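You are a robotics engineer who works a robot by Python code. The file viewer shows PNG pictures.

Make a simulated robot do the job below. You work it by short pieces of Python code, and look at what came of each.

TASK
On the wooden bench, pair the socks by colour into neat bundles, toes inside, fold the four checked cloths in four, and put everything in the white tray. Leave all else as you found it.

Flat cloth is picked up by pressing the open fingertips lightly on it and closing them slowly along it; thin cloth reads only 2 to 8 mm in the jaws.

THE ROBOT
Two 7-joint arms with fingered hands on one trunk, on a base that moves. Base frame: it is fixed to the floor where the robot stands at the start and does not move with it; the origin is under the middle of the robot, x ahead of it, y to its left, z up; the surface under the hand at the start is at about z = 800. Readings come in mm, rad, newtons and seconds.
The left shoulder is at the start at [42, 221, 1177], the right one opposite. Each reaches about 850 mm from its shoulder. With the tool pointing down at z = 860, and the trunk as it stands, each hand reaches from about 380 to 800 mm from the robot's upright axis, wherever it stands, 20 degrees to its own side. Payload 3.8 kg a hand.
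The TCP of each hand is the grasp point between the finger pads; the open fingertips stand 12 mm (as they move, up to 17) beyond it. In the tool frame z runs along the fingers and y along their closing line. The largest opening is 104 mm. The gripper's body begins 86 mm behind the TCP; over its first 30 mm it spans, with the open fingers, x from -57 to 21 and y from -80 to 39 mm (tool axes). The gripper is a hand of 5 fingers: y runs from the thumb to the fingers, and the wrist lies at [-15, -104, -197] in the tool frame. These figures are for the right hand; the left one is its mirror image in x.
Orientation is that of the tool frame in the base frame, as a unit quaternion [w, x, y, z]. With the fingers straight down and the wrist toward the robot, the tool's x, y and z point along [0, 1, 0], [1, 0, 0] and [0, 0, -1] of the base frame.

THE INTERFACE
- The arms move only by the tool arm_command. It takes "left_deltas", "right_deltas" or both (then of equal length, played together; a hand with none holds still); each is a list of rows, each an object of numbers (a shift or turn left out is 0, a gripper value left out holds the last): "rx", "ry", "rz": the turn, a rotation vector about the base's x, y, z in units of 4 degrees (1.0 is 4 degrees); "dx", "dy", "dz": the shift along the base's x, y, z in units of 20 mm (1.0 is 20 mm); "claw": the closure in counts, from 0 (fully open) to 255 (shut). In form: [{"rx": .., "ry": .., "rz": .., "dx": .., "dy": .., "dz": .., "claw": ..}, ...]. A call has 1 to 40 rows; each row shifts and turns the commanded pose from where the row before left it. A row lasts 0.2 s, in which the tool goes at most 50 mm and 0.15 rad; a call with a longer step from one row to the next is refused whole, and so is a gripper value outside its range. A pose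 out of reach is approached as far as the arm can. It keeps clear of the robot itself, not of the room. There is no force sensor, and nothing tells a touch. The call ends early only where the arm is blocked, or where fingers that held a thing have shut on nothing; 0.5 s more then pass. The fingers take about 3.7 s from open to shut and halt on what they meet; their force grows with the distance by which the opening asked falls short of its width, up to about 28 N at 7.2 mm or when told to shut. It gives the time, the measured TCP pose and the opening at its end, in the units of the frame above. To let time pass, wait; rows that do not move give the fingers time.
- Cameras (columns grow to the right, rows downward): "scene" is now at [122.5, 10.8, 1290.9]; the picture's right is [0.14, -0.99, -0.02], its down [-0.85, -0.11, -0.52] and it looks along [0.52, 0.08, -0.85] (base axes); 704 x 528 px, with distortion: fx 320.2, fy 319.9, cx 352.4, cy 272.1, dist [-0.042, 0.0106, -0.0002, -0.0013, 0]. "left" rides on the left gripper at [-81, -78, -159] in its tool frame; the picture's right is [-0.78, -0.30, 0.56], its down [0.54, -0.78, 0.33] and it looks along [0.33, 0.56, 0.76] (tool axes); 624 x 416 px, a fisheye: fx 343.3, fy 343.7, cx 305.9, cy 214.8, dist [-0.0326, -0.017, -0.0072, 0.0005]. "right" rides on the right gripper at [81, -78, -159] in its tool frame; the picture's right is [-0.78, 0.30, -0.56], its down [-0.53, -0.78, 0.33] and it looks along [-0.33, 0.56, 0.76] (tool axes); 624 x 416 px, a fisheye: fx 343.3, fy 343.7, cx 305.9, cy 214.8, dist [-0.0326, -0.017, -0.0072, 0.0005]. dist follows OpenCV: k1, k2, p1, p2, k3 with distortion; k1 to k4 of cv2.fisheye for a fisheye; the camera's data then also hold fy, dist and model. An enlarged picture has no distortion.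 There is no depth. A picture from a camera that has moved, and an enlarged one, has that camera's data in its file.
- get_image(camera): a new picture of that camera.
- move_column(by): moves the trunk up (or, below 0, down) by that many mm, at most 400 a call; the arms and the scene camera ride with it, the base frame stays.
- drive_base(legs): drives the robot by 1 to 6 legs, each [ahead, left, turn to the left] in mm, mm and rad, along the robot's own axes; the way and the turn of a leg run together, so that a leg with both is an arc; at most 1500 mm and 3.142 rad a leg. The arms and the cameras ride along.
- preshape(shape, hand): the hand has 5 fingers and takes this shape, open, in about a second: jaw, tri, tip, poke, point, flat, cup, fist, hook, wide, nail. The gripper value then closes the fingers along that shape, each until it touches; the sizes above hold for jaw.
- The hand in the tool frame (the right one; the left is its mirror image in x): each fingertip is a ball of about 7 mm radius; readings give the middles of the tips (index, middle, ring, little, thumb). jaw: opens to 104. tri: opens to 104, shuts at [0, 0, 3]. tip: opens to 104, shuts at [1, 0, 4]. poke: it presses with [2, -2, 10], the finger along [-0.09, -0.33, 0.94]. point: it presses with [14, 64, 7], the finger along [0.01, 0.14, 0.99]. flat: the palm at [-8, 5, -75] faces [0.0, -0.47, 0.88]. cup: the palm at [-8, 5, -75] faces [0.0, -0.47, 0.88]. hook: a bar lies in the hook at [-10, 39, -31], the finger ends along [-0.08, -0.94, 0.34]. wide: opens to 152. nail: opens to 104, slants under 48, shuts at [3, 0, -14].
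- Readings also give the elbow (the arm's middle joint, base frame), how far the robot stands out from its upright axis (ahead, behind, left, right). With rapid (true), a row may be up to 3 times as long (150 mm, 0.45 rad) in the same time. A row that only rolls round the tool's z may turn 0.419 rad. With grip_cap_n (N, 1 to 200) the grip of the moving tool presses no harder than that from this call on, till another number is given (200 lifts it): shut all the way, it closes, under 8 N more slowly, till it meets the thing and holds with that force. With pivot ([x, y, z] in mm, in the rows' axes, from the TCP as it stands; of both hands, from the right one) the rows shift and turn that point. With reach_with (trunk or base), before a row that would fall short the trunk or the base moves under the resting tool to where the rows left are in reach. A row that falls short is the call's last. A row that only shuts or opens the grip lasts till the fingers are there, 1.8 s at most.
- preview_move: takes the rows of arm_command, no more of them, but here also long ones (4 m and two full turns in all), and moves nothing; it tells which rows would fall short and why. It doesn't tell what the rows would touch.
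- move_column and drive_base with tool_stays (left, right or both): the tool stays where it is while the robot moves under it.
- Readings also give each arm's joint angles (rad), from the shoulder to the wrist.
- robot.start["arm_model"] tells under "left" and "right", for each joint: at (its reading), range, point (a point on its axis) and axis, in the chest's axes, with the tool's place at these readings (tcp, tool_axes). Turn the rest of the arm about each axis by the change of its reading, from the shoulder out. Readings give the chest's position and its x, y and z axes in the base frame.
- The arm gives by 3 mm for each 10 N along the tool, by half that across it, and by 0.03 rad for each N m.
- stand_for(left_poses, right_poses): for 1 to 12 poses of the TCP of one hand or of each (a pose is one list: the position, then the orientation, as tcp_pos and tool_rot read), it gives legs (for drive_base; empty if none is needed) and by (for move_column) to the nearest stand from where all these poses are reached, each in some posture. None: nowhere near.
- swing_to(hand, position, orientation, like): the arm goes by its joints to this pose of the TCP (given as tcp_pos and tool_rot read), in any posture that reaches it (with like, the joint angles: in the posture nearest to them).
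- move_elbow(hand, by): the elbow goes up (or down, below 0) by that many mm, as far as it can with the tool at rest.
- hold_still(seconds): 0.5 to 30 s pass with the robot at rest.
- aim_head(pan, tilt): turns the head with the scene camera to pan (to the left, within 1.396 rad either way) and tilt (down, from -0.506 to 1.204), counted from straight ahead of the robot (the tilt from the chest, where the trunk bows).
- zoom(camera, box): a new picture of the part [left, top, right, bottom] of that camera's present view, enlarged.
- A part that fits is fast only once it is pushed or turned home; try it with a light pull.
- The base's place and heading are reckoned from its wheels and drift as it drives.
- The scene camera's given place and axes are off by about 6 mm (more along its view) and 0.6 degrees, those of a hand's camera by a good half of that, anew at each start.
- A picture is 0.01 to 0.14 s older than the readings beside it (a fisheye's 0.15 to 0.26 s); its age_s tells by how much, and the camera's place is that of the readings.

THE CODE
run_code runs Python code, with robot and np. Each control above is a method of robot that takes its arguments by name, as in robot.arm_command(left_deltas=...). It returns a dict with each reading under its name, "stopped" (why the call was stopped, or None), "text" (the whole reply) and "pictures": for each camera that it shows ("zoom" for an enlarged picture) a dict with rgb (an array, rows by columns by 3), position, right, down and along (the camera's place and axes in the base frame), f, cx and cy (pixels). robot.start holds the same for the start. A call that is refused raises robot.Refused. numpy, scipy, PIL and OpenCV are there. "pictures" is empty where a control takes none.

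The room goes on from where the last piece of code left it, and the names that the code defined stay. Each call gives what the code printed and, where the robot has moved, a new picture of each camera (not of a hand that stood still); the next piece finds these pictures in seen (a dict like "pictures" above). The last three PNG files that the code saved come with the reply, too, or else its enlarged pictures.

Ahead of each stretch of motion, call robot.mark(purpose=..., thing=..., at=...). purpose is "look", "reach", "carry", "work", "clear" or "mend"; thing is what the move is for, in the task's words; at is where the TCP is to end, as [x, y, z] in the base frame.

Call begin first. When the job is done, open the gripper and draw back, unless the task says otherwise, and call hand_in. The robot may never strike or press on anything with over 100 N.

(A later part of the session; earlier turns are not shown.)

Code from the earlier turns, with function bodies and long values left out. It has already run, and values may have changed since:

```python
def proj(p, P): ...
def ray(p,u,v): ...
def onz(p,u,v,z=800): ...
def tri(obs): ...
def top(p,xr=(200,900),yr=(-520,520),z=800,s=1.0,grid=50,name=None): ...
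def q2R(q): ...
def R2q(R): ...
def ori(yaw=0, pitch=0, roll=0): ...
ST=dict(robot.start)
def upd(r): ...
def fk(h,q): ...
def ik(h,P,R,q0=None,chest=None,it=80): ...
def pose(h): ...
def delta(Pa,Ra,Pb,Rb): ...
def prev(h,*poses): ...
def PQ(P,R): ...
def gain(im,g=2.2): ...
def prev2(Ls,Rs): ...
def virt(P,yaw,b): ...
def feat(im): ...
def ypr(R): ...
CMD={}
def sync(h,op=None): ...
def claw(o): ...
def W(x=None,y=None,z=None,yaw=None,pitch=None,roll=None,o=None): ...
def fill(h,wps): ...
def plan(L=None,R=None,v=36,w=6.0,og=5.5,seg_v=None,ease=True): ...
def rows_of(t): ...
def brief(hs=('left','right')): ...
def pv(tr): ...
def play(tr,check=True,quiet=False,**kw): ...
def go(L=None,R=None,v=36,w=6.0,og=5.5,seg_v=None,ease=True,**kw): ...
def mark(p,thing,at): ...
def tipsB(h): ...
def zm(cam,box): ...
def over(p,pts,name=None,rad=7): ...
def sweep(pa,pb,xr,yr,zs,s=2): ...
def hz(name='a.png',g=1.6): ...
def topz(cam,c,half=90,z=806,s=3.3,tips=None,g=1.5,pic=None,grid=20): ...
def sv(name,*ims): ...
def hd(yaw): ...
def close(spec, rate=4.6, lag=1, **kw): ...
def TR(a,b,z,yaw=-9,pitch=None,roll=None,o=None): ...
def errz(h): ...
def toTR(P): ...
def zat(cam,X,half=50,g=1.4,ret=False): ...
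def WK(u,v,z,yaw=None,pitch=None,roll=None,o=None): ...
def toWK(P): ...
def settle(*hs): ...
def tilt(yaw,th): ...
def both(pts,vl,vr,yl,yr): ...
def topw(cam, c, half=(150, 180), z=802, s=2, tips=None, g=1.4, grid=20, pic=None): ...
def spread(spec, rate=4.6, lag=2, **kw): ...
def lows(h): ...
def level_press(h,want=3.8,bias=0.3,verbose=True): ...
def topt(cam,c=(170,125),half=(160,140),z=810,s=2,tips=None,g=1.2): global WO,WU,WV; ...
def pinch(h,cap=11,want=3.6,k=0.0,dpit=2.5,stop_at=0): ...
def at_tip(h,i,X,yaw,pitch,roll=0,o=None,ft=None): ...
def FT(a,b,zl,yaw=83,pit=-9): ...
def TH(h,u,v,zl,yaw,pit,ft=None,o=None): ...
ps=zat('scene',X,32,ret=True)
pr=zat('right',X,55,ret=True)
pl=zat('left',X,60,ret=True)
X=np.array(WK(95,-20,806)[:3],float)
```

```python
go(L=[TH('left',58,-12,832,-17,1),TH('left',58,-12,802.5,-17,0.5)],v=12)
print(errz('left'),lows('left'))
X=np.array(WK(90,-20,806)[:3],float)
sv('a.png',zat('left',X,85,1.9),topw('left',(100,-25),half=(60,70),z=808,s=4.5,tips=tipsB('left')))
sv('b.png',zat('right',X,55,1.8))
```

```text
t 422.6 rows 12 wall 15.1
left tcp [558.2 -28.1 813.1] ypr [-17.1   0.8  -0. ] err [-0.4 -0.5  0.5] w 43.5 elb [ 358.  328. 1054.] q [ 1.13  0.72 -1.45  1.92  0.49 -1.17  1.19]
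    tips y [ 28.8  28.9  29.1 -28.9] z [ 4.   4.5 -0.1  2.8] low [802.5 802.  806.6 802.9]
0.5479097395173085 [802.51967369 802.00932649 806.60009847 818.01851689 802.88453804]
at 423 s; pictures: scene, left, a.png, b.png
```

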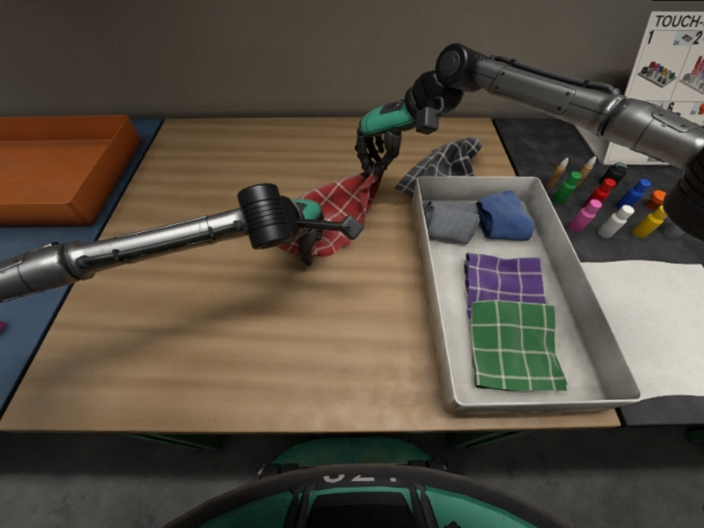

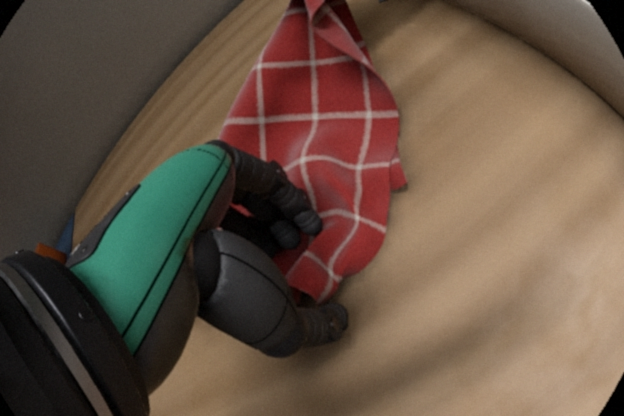

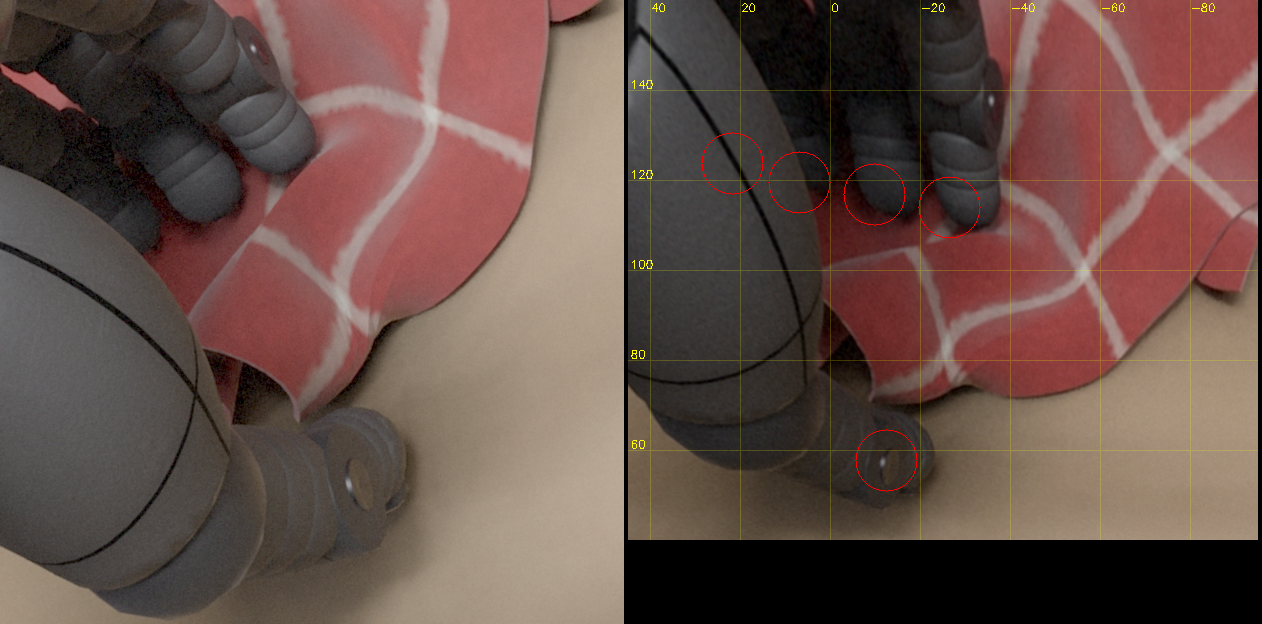

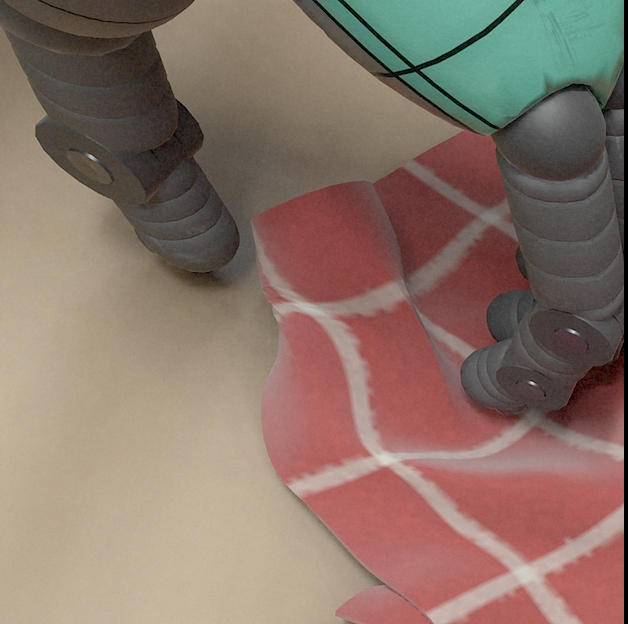

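```python
c=CMD['left'].copy(); q=toWK(c[:3])
mark('work','red cloth',WK(q[0],q[1],860))
go(L=[WK(q[0]+1,q[1]-4,c[2]+0.8,o=40),WK(q[0]+9,q[1]-5,c[2]+1.2,pitch=2.5,o=0)],og=4.4,ease=False,grip_cap_n=11)
go(L=[WK(q[0]+6,q[1]-3,835),WK(q[0]-5,q[1]+5,865,-25)],v=14)
X=tipsB('left')[4]
sv('a.png',zat('left',X+[10,-20,-20],120,1.9),zat('right',X+[0,0,-20],100,1.8))
```

```text
t 425.6 rows 10 wall 19.9
left tcp [566.7 -33.4 813.9] ypr [-17.1   2.3   0.2] err [-0.1  0.4  0.1] w 10.8 elb [ 360.  323. 1052.] q [ 1.12  0.7  -1.45  1.89  0.46 -1.16  1.19]
    tips y [12.  10.   8.9 -2.7] z [ 3.   3.1  0.5 -0.4] low [804.4 804.2 806.8 807.2]
t 427.1 rows 5 wall 10.4
left tcp [554.  -21.6 866. ] ypr [-25.1   2.4   0.2] err [-0.4  0.3  1. ] w 9.2 elb [ 354.  351. 1081.] q [ 1.21  0.82 -1.42  2.03  0.61 -1.14  1.04]
    tips y [12.1  9.8  7.2 -2.7] z [ 3.1  3.1 -0.3 -0.4] low [856.4 856.4 859.7 859.3]
at 427 s; pictures: scene, left, a.png
```

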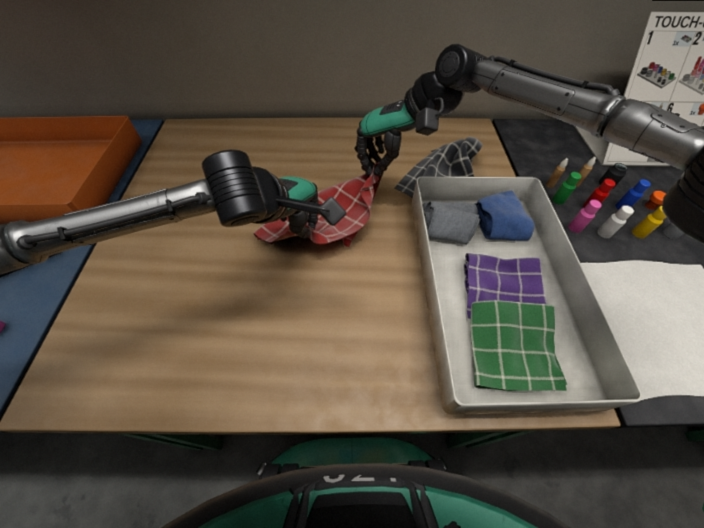

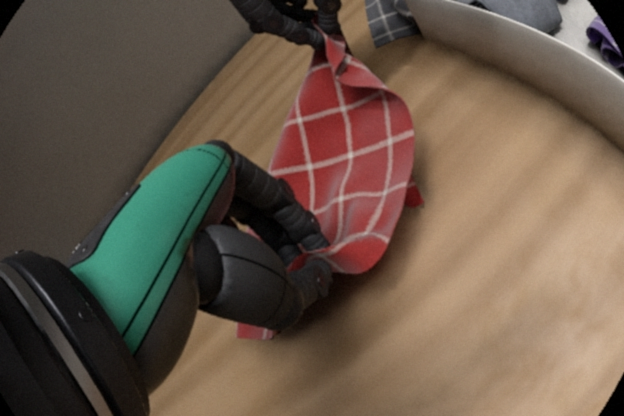

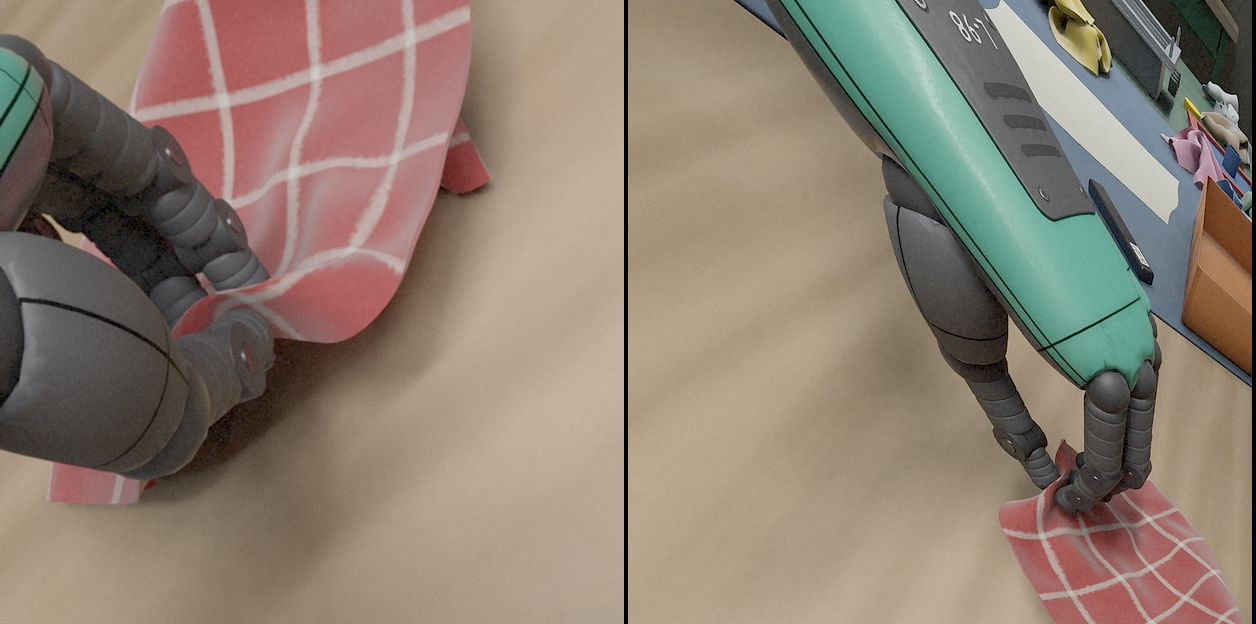

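```python
def pair(u,v,ang,sep,z,yl,yr,zr=None,th=0):
    d=np.array([np.cos(np.radians(ang)),np.sin(np.radians(ang))])*sep/2
    return WK(u+d[0],v+d[1],z,*tilt(yl,th)),WK(u-d[0],v-d[1],z if zr is None else zr,*tilt(yr,th))
def pairs(*ps_):
    x=[pair(*p) for p in ps_]; return dict(L=[a for a,b in x],R=[b for a,b in x])
print(toWK(CMD['left'][:3]),toWK(CMD['right'][:3]))
K=pairs((120,-60,124,186,940,-40,52),(50,-35,105,194,1020,-58,44),(-30,-20,90,200,1090,-70,37))
print(pv(plan(v=26,**K)))
mark('work','red cloth',WK(-30,-120,1090))
go(v=26,**K)
sv('a.png',zat('scene',np.array(WK(-30,-20,980)[:3],float),150,1.5))
```

```text
[ 81.7 -10.4] [ 212. -138.]
every row is in reach
t 430.3 rows 14 wall 18.8
left tcp [ 455.7   84.1 1090.2] ypr [-70.1   0.1   0.1] err [-1.   0.6  0.2] w 9.2 elb [ 265.  448. 1178.] q [ 1.53  1.33 -1.04  2.25  1.88 -1.25 -0.14]
    tips y [12.1 10.2  7.2 -2.7] z [ 3.1  2.2 -0.3 -0.4] low [1080.1 1081.  1083.6 1083.6]
right tcp [ 428.2 -114.  1089.4] ypr [37.   0.2 -0.2] err [ 0.   0.5 -0.6] w 3.0 elb [ 220. -489. 1256.] q [ 2.09  0.92 -1.6   2.29  1.56 -1.1   0.68]
    tips y [ 9.2  7.4  3.  -5.9] z [4.9 4.2 0.6 2.6] low [1077.5 1078.3 1081.9 1079.8]
at 431 s; pictures: scene, right, left, a.png
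```

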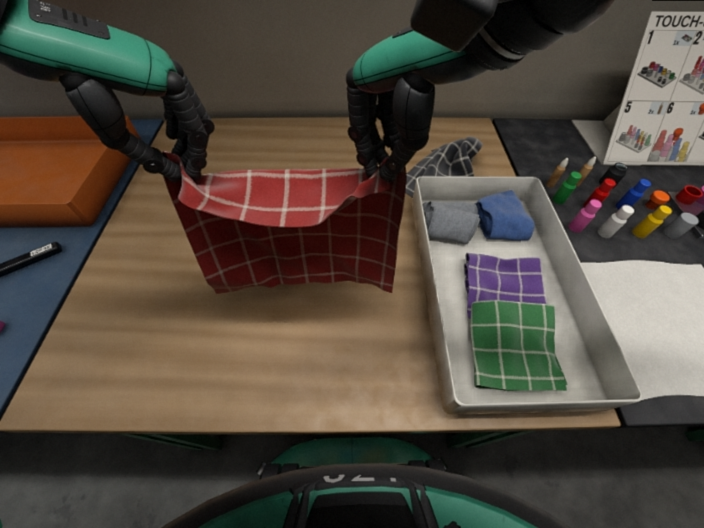

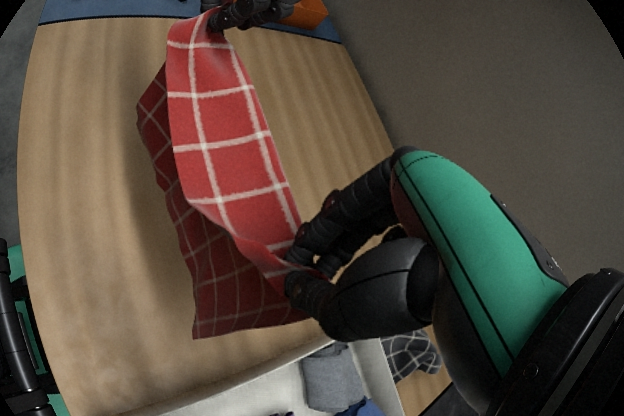

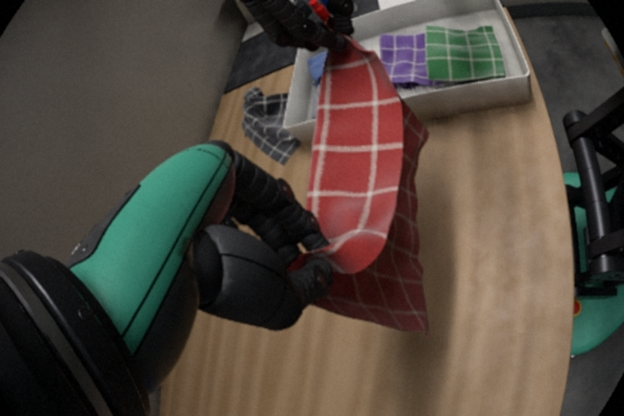

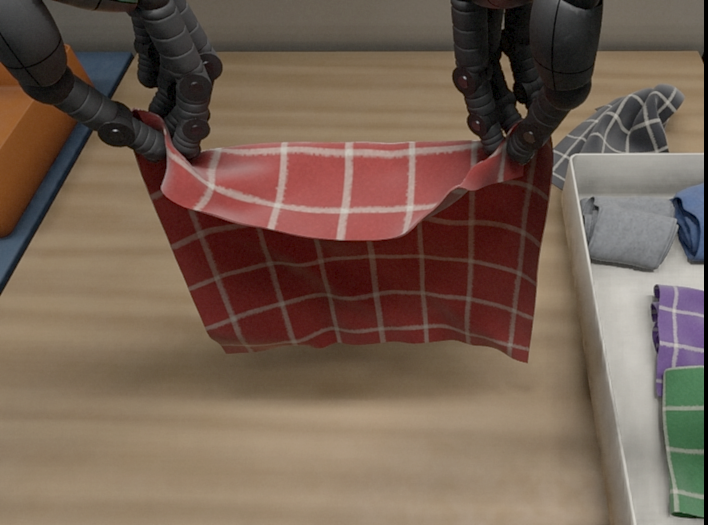

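```python
K=pairs((-27,-20,90,200,1052,-70,37,None,-3),(8,-20,90,200,1018,-68,37,None,0),(85,-20,90,200,972,-66,37,None,4),(160,-20,90,200,925,-62,37,None,6),(220,-20,90,200,890,-60,37,None,8))
print(pv(plan(v=22,**K)))
mark('work','red cloth',K['R'][-1])
go(v=22,**K)
sv('a.png',topw('scene',(120,-20),half=(150,190),z=803,s=2.3))
```

```text
every row is in reach
t 437.0 rows 17 wall 23.9
left tcp [703.6  48.4 890.2] ypr [-60.4   5.1   6.3] err [-0.6  0.6  0.2] w 9.2 elb [ 369.  340. 1100.] q [ 1.3   0.78 -1.29  1.37  1.51 -0.81 -0.47]
    tips y [12.1 10.2  7.2 -2.7] z [ 3.1  2.2 -0.3 -0.4] low [880.7 883.1 887.2 883.2]
right tcp [ 676.1 -150.1  889.9] ypr [37.1  5.9 -5.8] err [ 0.5  0.1 -0.1] w 3.0 elb [ 316. -407. 1161.] q [ 1.65  0.52 -1.82  1.38  1.35 -0.58  0.19]
    tips y [ 9.2  7.4  3.  -5.9] z [4.9 4.2 0.6 2.6] low [878.2 880.7 885.4 879.6]
at 437 s; pictures: scene, right, left, a.png
```

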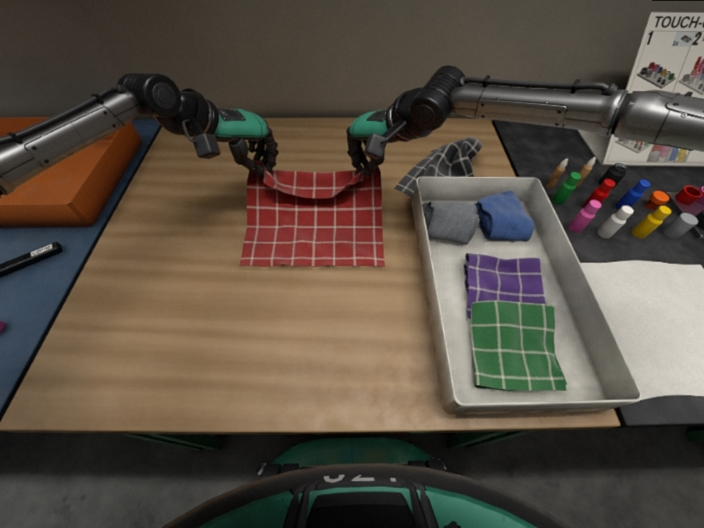

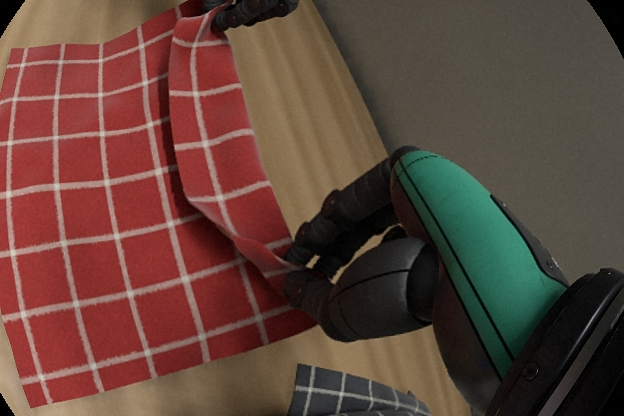

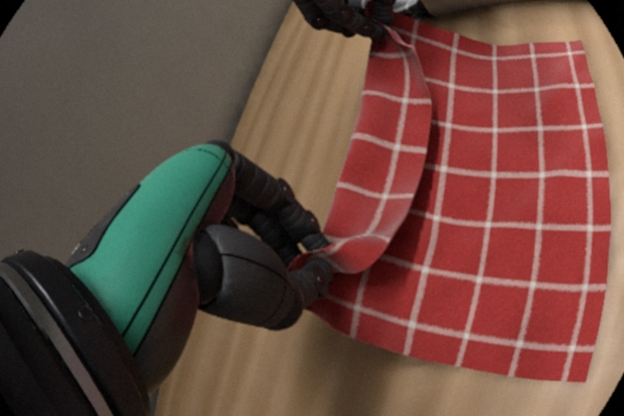

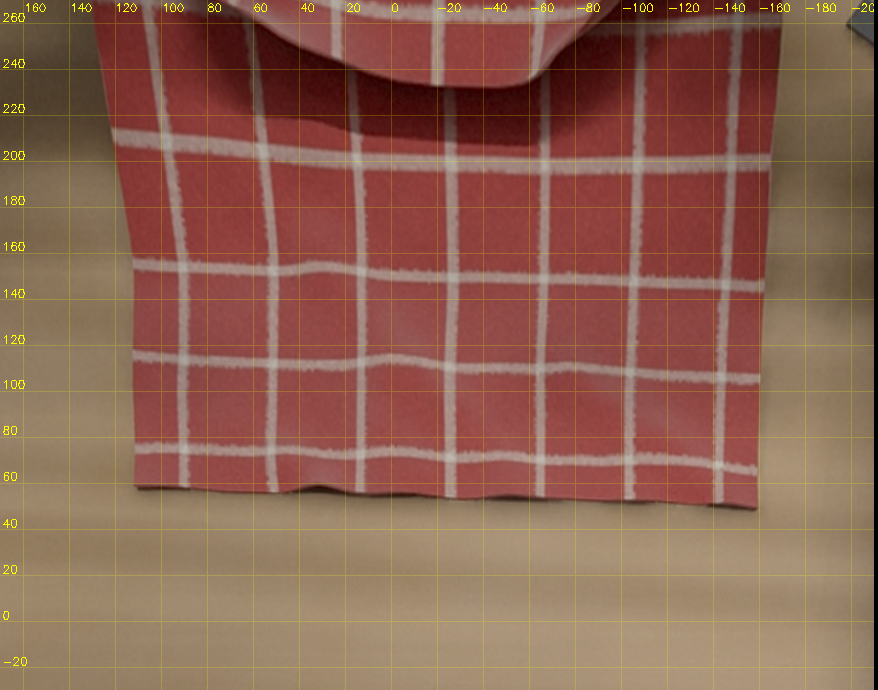

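```python
K=pairs((188,-20,90,200,912,-55,37,None,2),(140,-20,89,200,892,-45,37,None,-6),(102,-20,88,200,843,-35,37,None,-10))
print(pv(plan(v=18,**K)))
mark('work','red cloth',K['R'][-1])
go(v=18,**K)
sv('a.png',topw('scene',(110,-20),half=(110,190),z=806,s=2.4))
sv('b.png',topw('left',(100,50),half=(90,90),z=806,s=3.4,tips=tipsB('left')),topw('right',(100,-100),half=(90,90),z=808,s=3.4,tips=tipsB('right')))
```

```text
every row is in reach
t 439.5 rows 10 wall 15.3
left tcp [590.7  63.9 843.3] ypr [-35.6  -8.8  -4.5] err [-0.1 -0.2  0.3] w 9.2 elb [ 339.  381. 1103.] q [ 1.26  0.95 -1.41  1.77  1.18 -0.96  0.41]
    tips y [11.  10.2  7.2 -2.7] z [ 3.1  2.2 -0.3 -0.4] low [832.  831.7 833.3 837.2]
right tcp [ 555.7 -132.9  842.8] ypr [37.3 -7.1  7. ] err [ 0.3 -0.1 -0.2] w 3.0 elb [ 296. -435. 1152.] q [ 1.61  0.63 -1.85  1.64  1.46 -0.72  0.3 ]
    tips y [ 9.2  7.4  3.  -5.9] z [4.9 4.2 0.6 2.6] low [830.8 829.3 831.4 834.1]
at 439 s; pictures: scene, right, left, a.png, b.png
```

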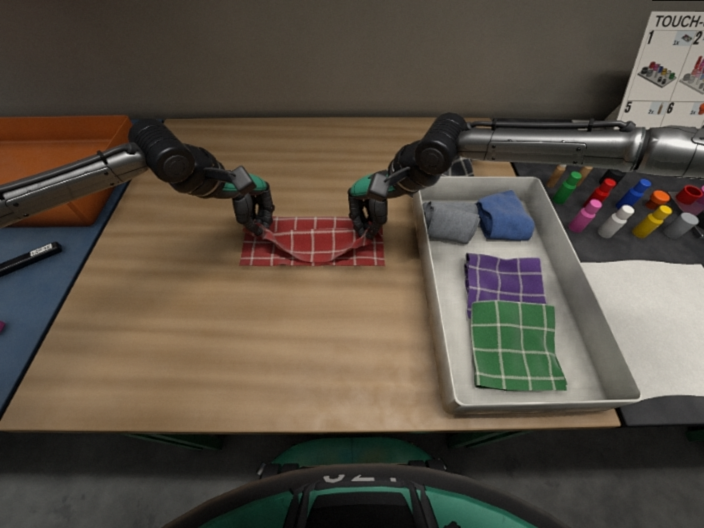

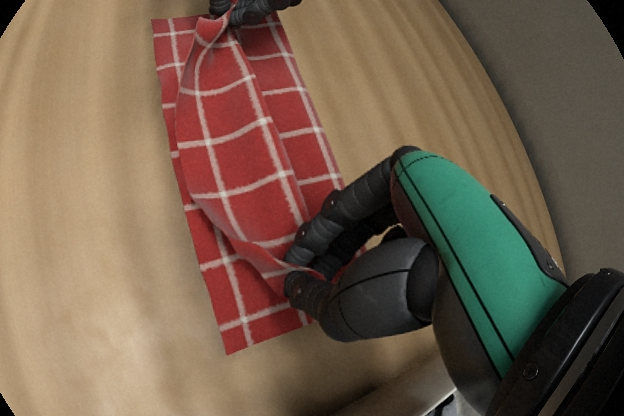

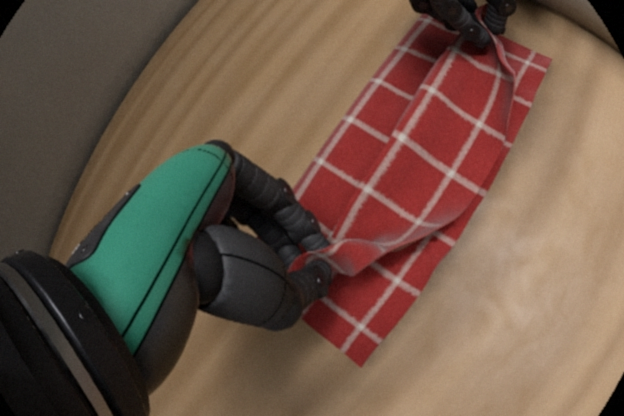

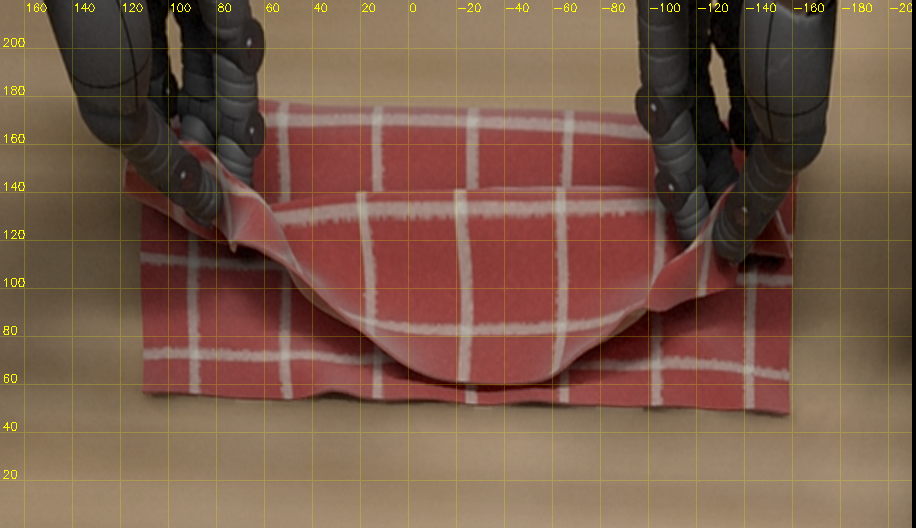

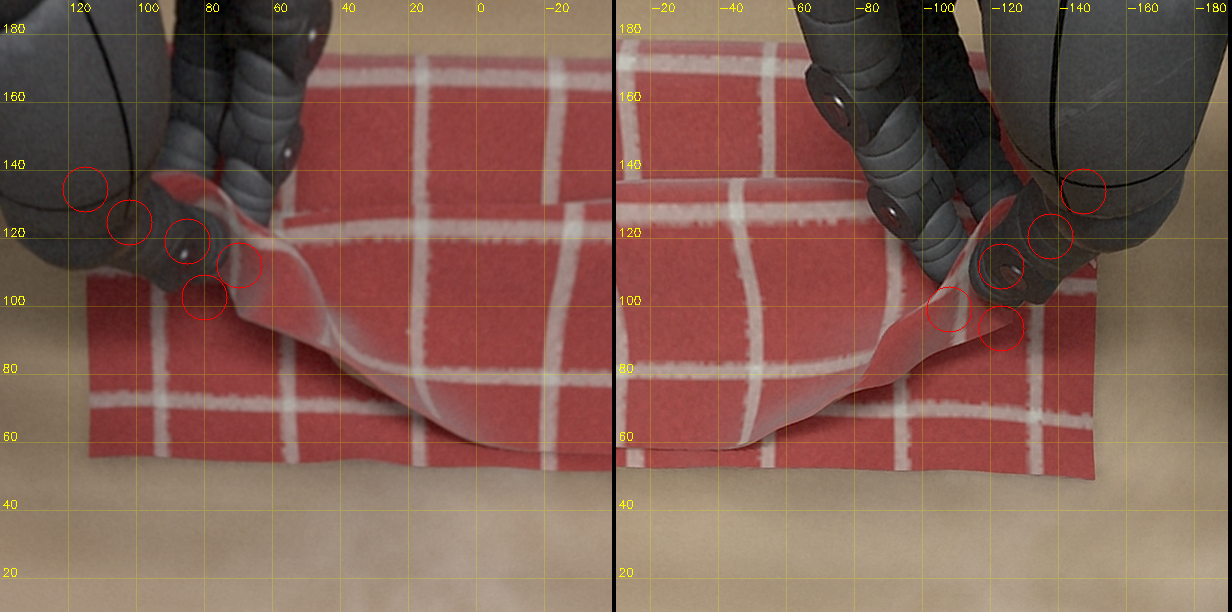

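```python
ql=toWK(CMD['left'][:3]); qr=toWK(CMD['right'][:3]); print(ql,qr)
go(L=[WK(ql[0]+2,ql[1],825,-34,-2,-2),WK(ql[0]+3,ql[1],809,-33,2.5,0)],R=[WK(qr[0]-5,qr[1],828,37,-1,3),WK(qr[0]-7,qr[1]+1,812.5,37,3.5,0)],v=9,w=3)
print(errz('left'),errz('right'))
sv('a.png',topw('scene',(110,-20),half=(110,190),z=806,s=2.4))
sv('b.png',topw('left',(100,50),half=(90,90),z=806,s=3.4,tips=tipsB('left')),topw('right',(100,-100),half=(90,90),z=808,s=3.4,tips=tipsB('right')))
```

```text
[105.5  79.9] [  98.5 -119.9]
t 441.1 rows 6 wall 13.7
left tcp [593.3  63.4 811.8] ypr [-33.3   2.7   0.2] err [-0.5 -0.2  2.8] w 9.2 elb [ 318.  395. 1086.] q [ 1.13  1.01 -1.42  1.87  0.78 -0.75  0.66]
    tips y [11.7 10.2  7.2 -2.7] z [ 3.1  2.2 -0.3 -0.4] low [802.2 803.1 805.6 805.1]
right tcp [ 548.6 -130.6  813.8] ypr [37.   3.7 -0.2] err [-0.   0.1  1.3] w 3.0 elb [ 277. -452. 1131.] q [ 1.53  0.71 -1.89  1.79  0.9  -0.56  0.66]
    tips y [ 9.2  7.4  3.  -5.9] z [4.9 4.2 0.6 2.6] low [802.5 803.1 806.5 803.8]
2.7999999999999545 1.2999999999999545
at 441 s; pictures: scene, right, left, a.png, b.png
```

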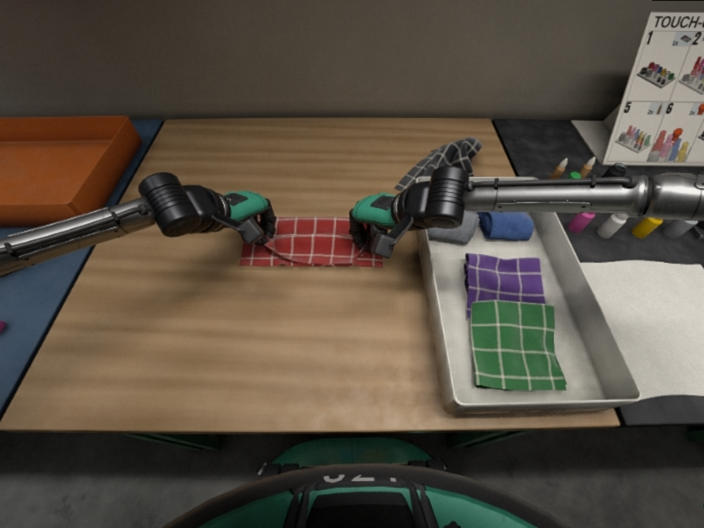

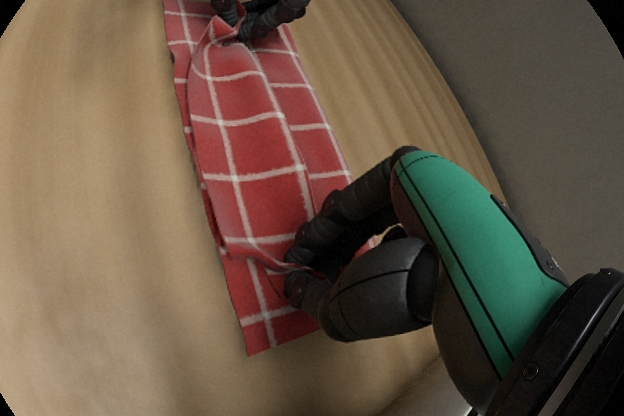

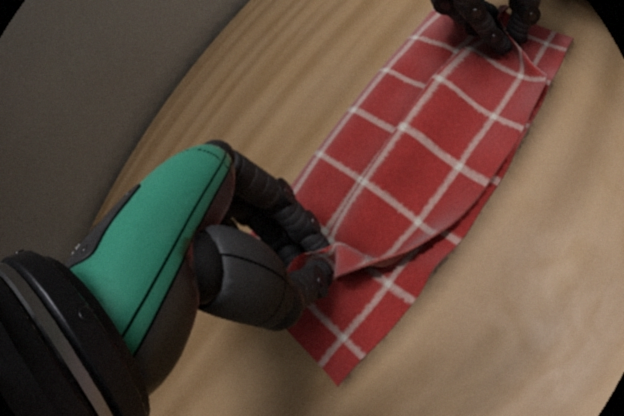

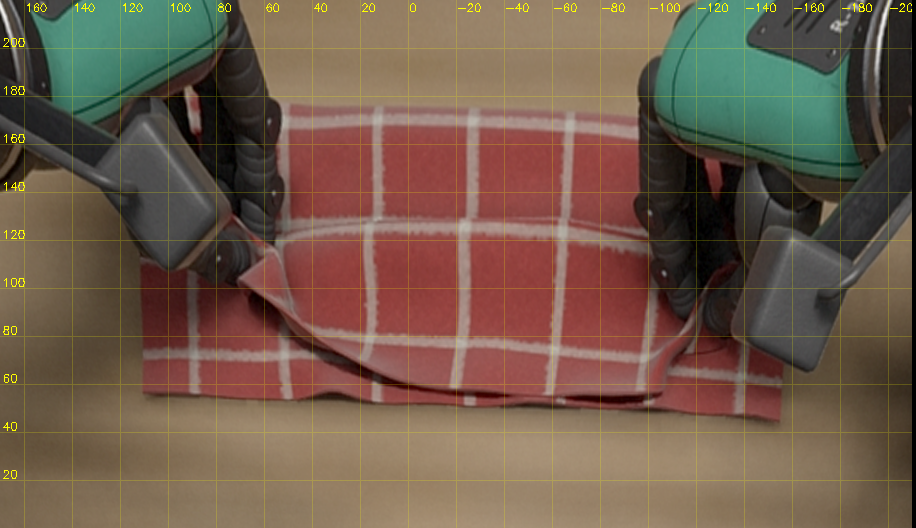

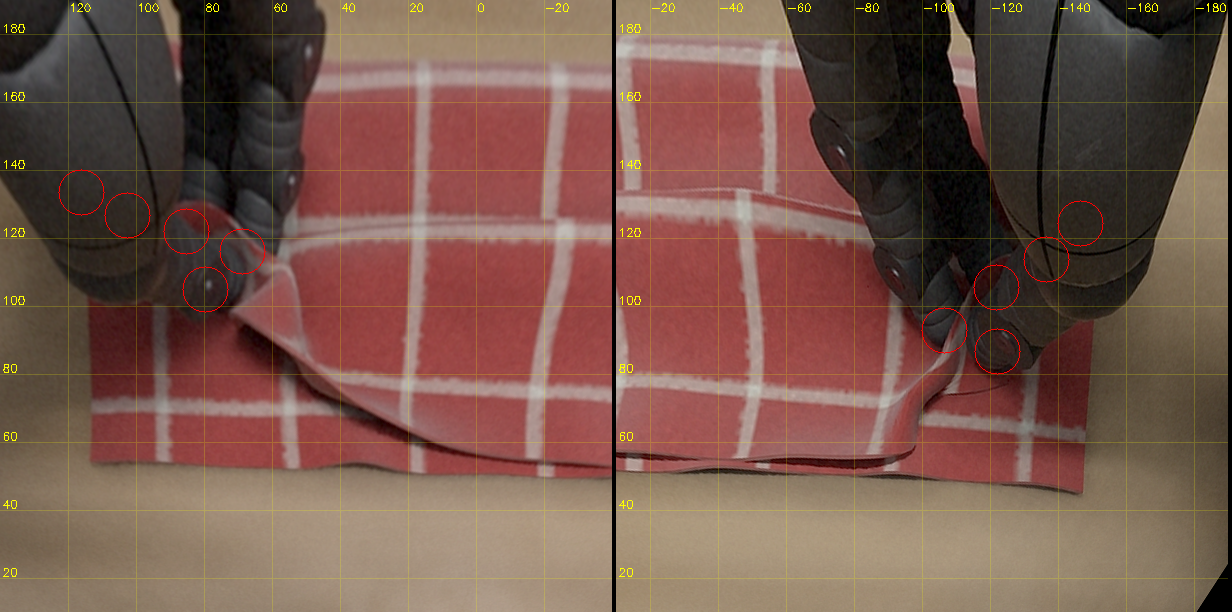

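```python
def revpinch(spec,lag=1,rate=4.6):
    # spec {hand:(o1,dpitch,dz,k)}
    n=int(np.ceil((max(s[0] for s in spec.values())-8)/rate)); tr={}
    for h,(o1,dp,dz,k) in spec.items():
        c=CMD[h].copy(); rows=[c.copy()]
        for i in range(1,n+lag+1):
            d=c.copy(); d[6]=12+(o1-12)*min(1,i/n); f=np.clip((i-lag)/n,0,1); g=min(1,i/2)
            d[:3]=c[:3]-hd(c[3])*k*0.5*(o1-4)*f; d[4]=c[4]+dp*min(1,i/3); d[2]=c[2]+dz*g; rows.append(d)
        tr[h]=np.array(rows)
    return play(tr)
revpinch({'left':(48,-1.5,-0.5,1),'right':(44,-2.6,-1.5,1)})
sv('a.png',topw('scene',(110,-20),half=(110,190),z=806,s=2.4))
sv('b.png',topw('left',(100,50),half=(90,90),z=806,s=3.4,tips=tipsB('left')),topw('right',(100,-100),half=(90,90),z=808,s=3.4,tips=tipsB('right')))
```

```text
t 443.5 rows 10 wall 18.8
left tcp [574.6  75.  810.3] ypr [-33.    1.3   0.1] err [-0.7 -0.6  1.8] w 39.7 elb [ 307.  406. 1090.] q [ 1.11  1.06 -1.42  1.94  0.78 -0.77  0.67]
    tips y [ 25.7  30.9  28.7 -14.3] z [ 4.9  3.1 -0.8  1.6] low [799.  800.9 804.8 801.4]
right tcp [ 532.9 -141.8  813.8] ypr [37.1  1.1 -0.1] err [0.3 1.  2.8] w 38.6 elb [ 271. -459. 1137.] q [ 1.55  0.75 -1.91  1.84  0.95 -0.6   0.62]
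    tips y [ 22.4  28.8  22.4 -23.7] z [ 4.9  3.1 -1.   1.8] low [802.3 804.3 808.3 804.6]
at 444 s; pictures: scene, right, left, a.png, b.png
```

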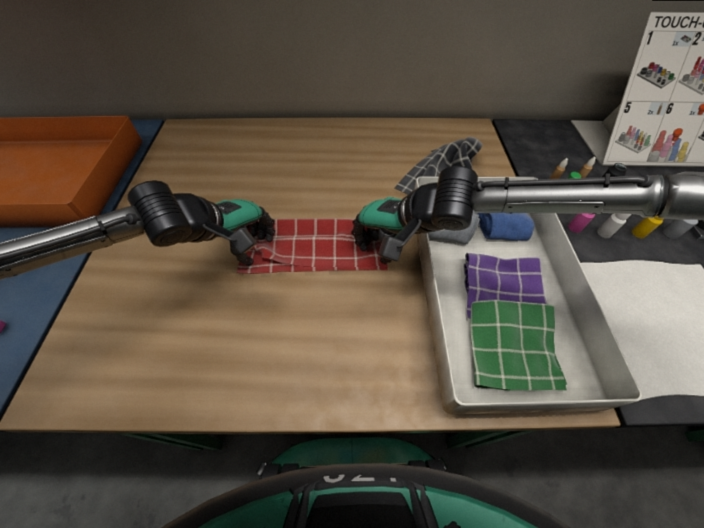

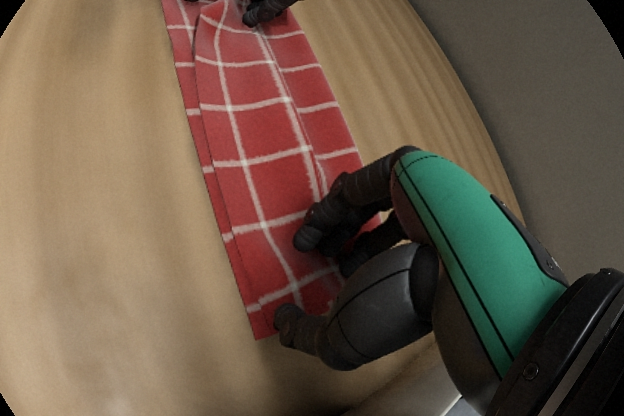

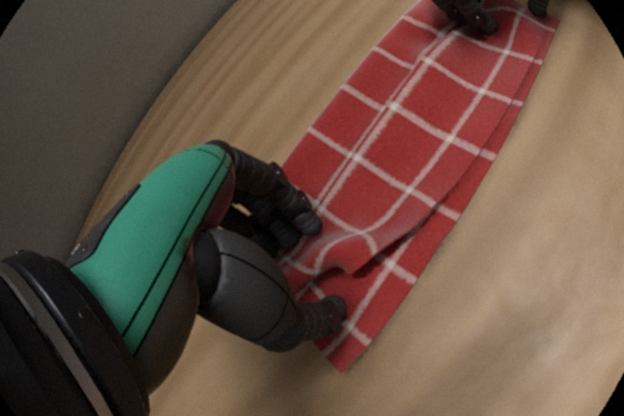

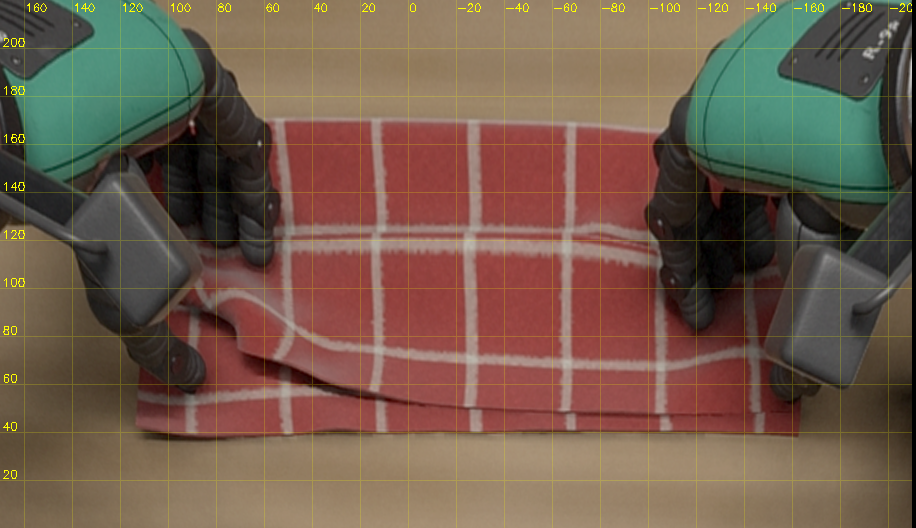

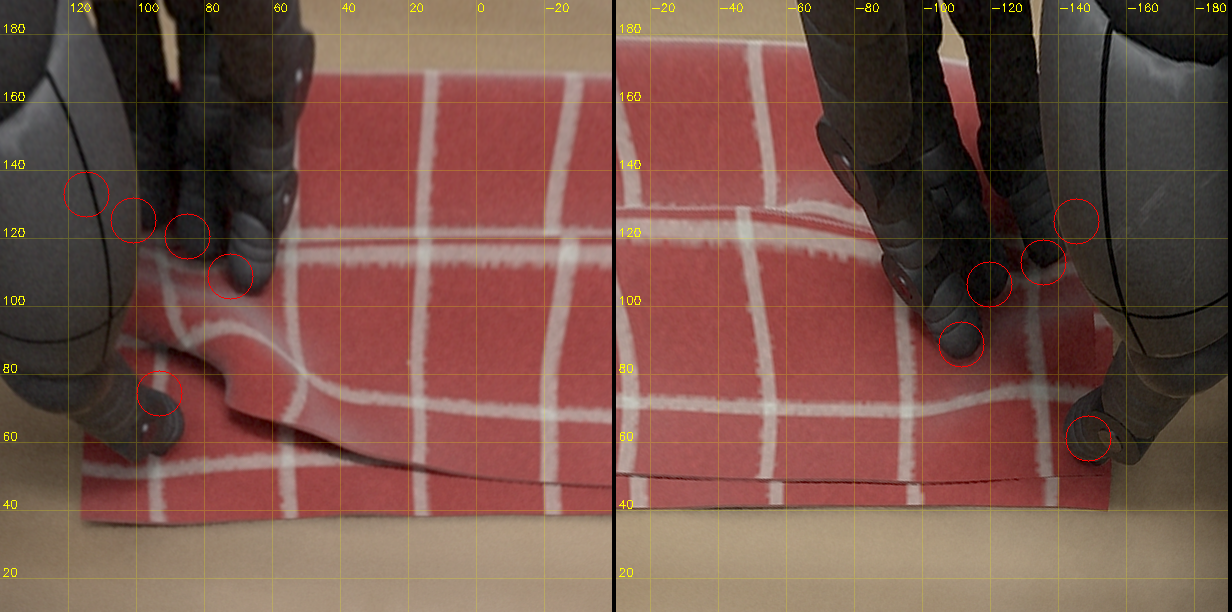

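```python
c=CMD['right']
go(R=[W(z=c[2]+22),WK(95,-130,875,50,1,0,52)],v=16)
X=np.array(WK(85,85,808)[:3],float)
sv('a.png',zat('left',X,80,2.0),zat('right',X,45,1.9))
sv('b.png',topw('scene',(110,-20),half=(100,180),z=806,s=2.4),zat('scene',X,32,1.8))
```

```text
t 445.6 rows 6 wall 8.0
right tcp [ 550.3 -141.7  874.8] ypr [50.   1.2 -0.2] err [-0.2  0.5 -0.2] w 51.0 elb [ 275. -459. 1172.] q [ 1.7   0.74 -1.9   1.78  1.49 -0.6   0.04]
    tips y [ 31.8  33.1  33.9 -33.9] z [3.9 3.9 0.3 3.1] low [864.5 864.6 868.3 864. ]
at 446 s; pictures: scene, right, a.png, b.png
```

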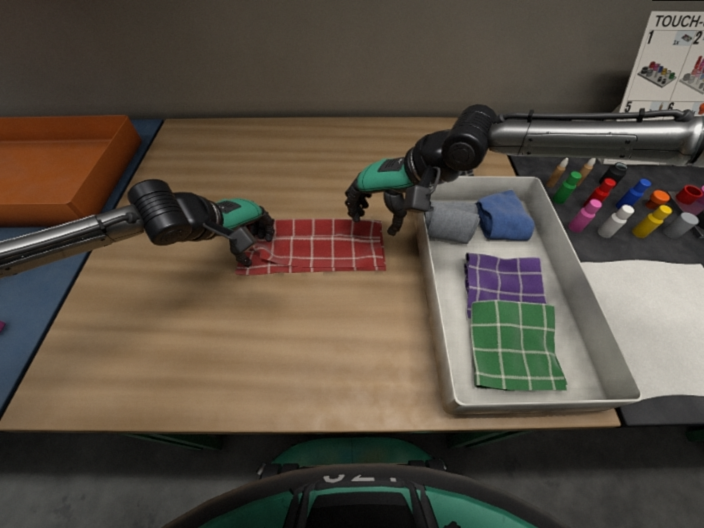

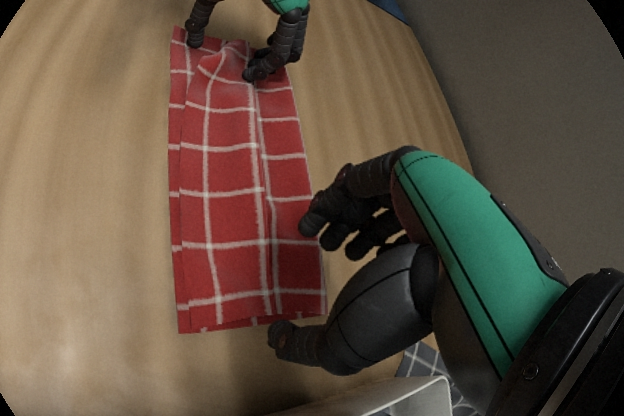

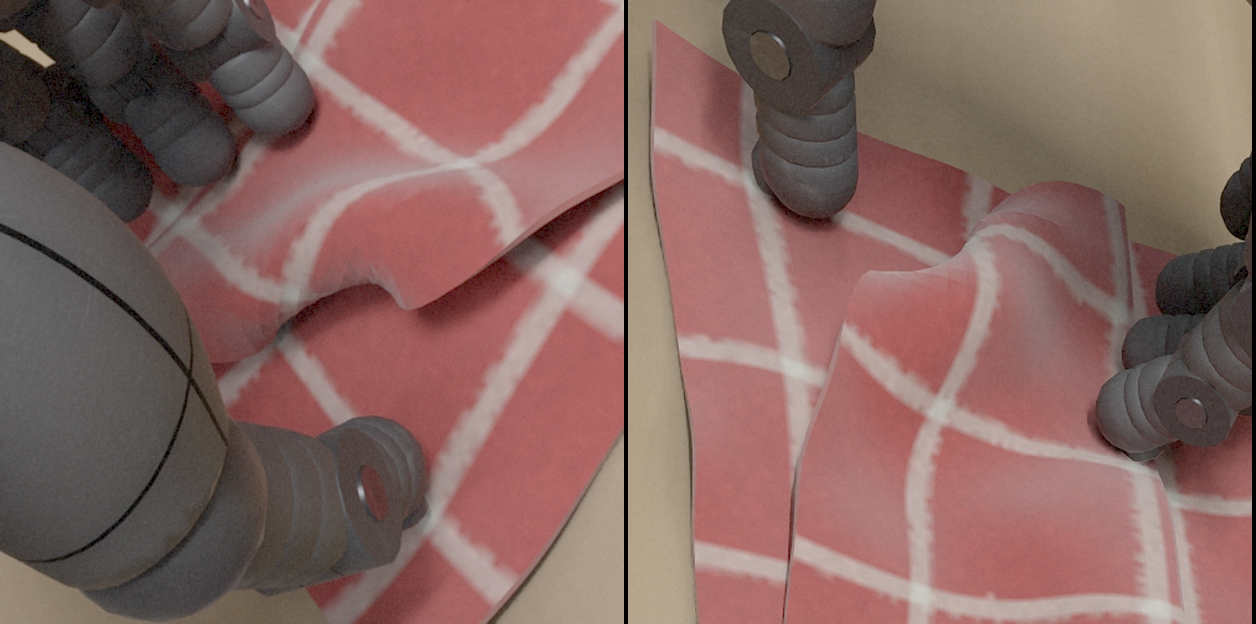

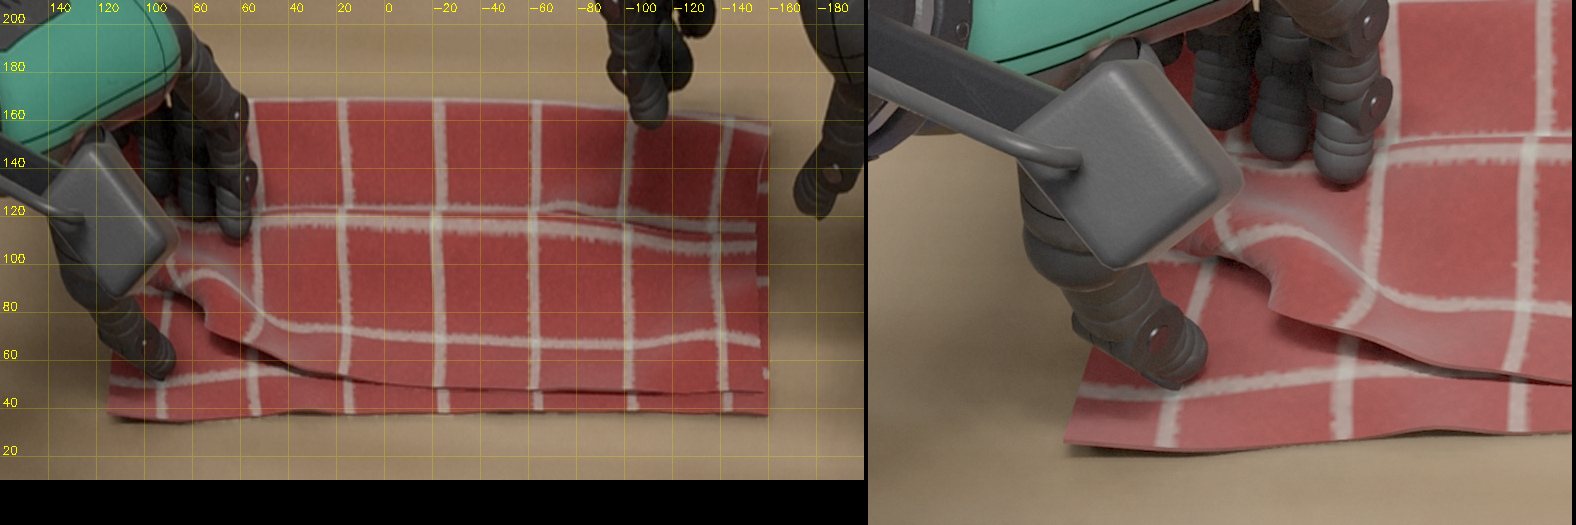

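```python
X=np.array(WK(85,85,808)[:3],float)
pl=zat('left',X,80,ret=True); pr=zat('right',X,45,ret=True); ps=zat('scene',X,32,ret=True)
def T3(n,l,r,s):
    A,e=tri([(pl,*l),(pr,*r)]); out=f'{n}: LR {toWK(A).round(0)} z{A[2]:.0f} e{e[0]:.1f}'
    if s: B,e=tri([(pl,*l),(ps,*s)]); out+=f' | LS {toWK(B).round(0)} z{B[2]:.0f} e{e[0]:.1f}'
    print(out)
T3('kink',(412,308),(864-628,275),(1272-868,312))
T3('line end',(513,243),(845-628,328),(1343-868,329))
T3('cross upper',(467,163),(938-628,412),(1375-868,286))
T3('cross corner',(288,300),(985-628,232),(1222-868,238))
T3('cross lower',(563,287),(795-628,365),(1347-868,374))
T3('lower line end',(503,596),(655-628,138),(1165-868,446))
print([ (toWK(t).round(0),round(t[2]-7)) for t in tipsB('left')], ST['left_gripper_width'])
```

```text
kink: LR [58. 72.] z828 e0.6 | LS [72. 75.] z804 e1.8
line end: LR [53. 58.] z830 e1.7 | LS [65. 58.] z806 e2.3
cross upper: LR [69. 54.] z823 e2.0 | LS [84. 53.] z798 e1.6
cross corner: LR [74. 83.] z834 e3.5 | LS [80. 84.] z821 e2.3
cross lower: LR [48. 59.] z818 e1.3 | LS [59. 58.] z796 e2.5
lower line end: LR [28. 92.] z823 e0.4 | LS [32. 93.] z811 e2.1
[(array([114.,  70.]), 800), (array([122.,  86.]), 799), (array([128., 100.]), 804), (array([136., 114.]), 816), (array([ 59., 102.]), 801)] 48.9
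at 446 s; pictures: 1071_zoom.png, 1073_zoom.png, 1075_zoom.png
```

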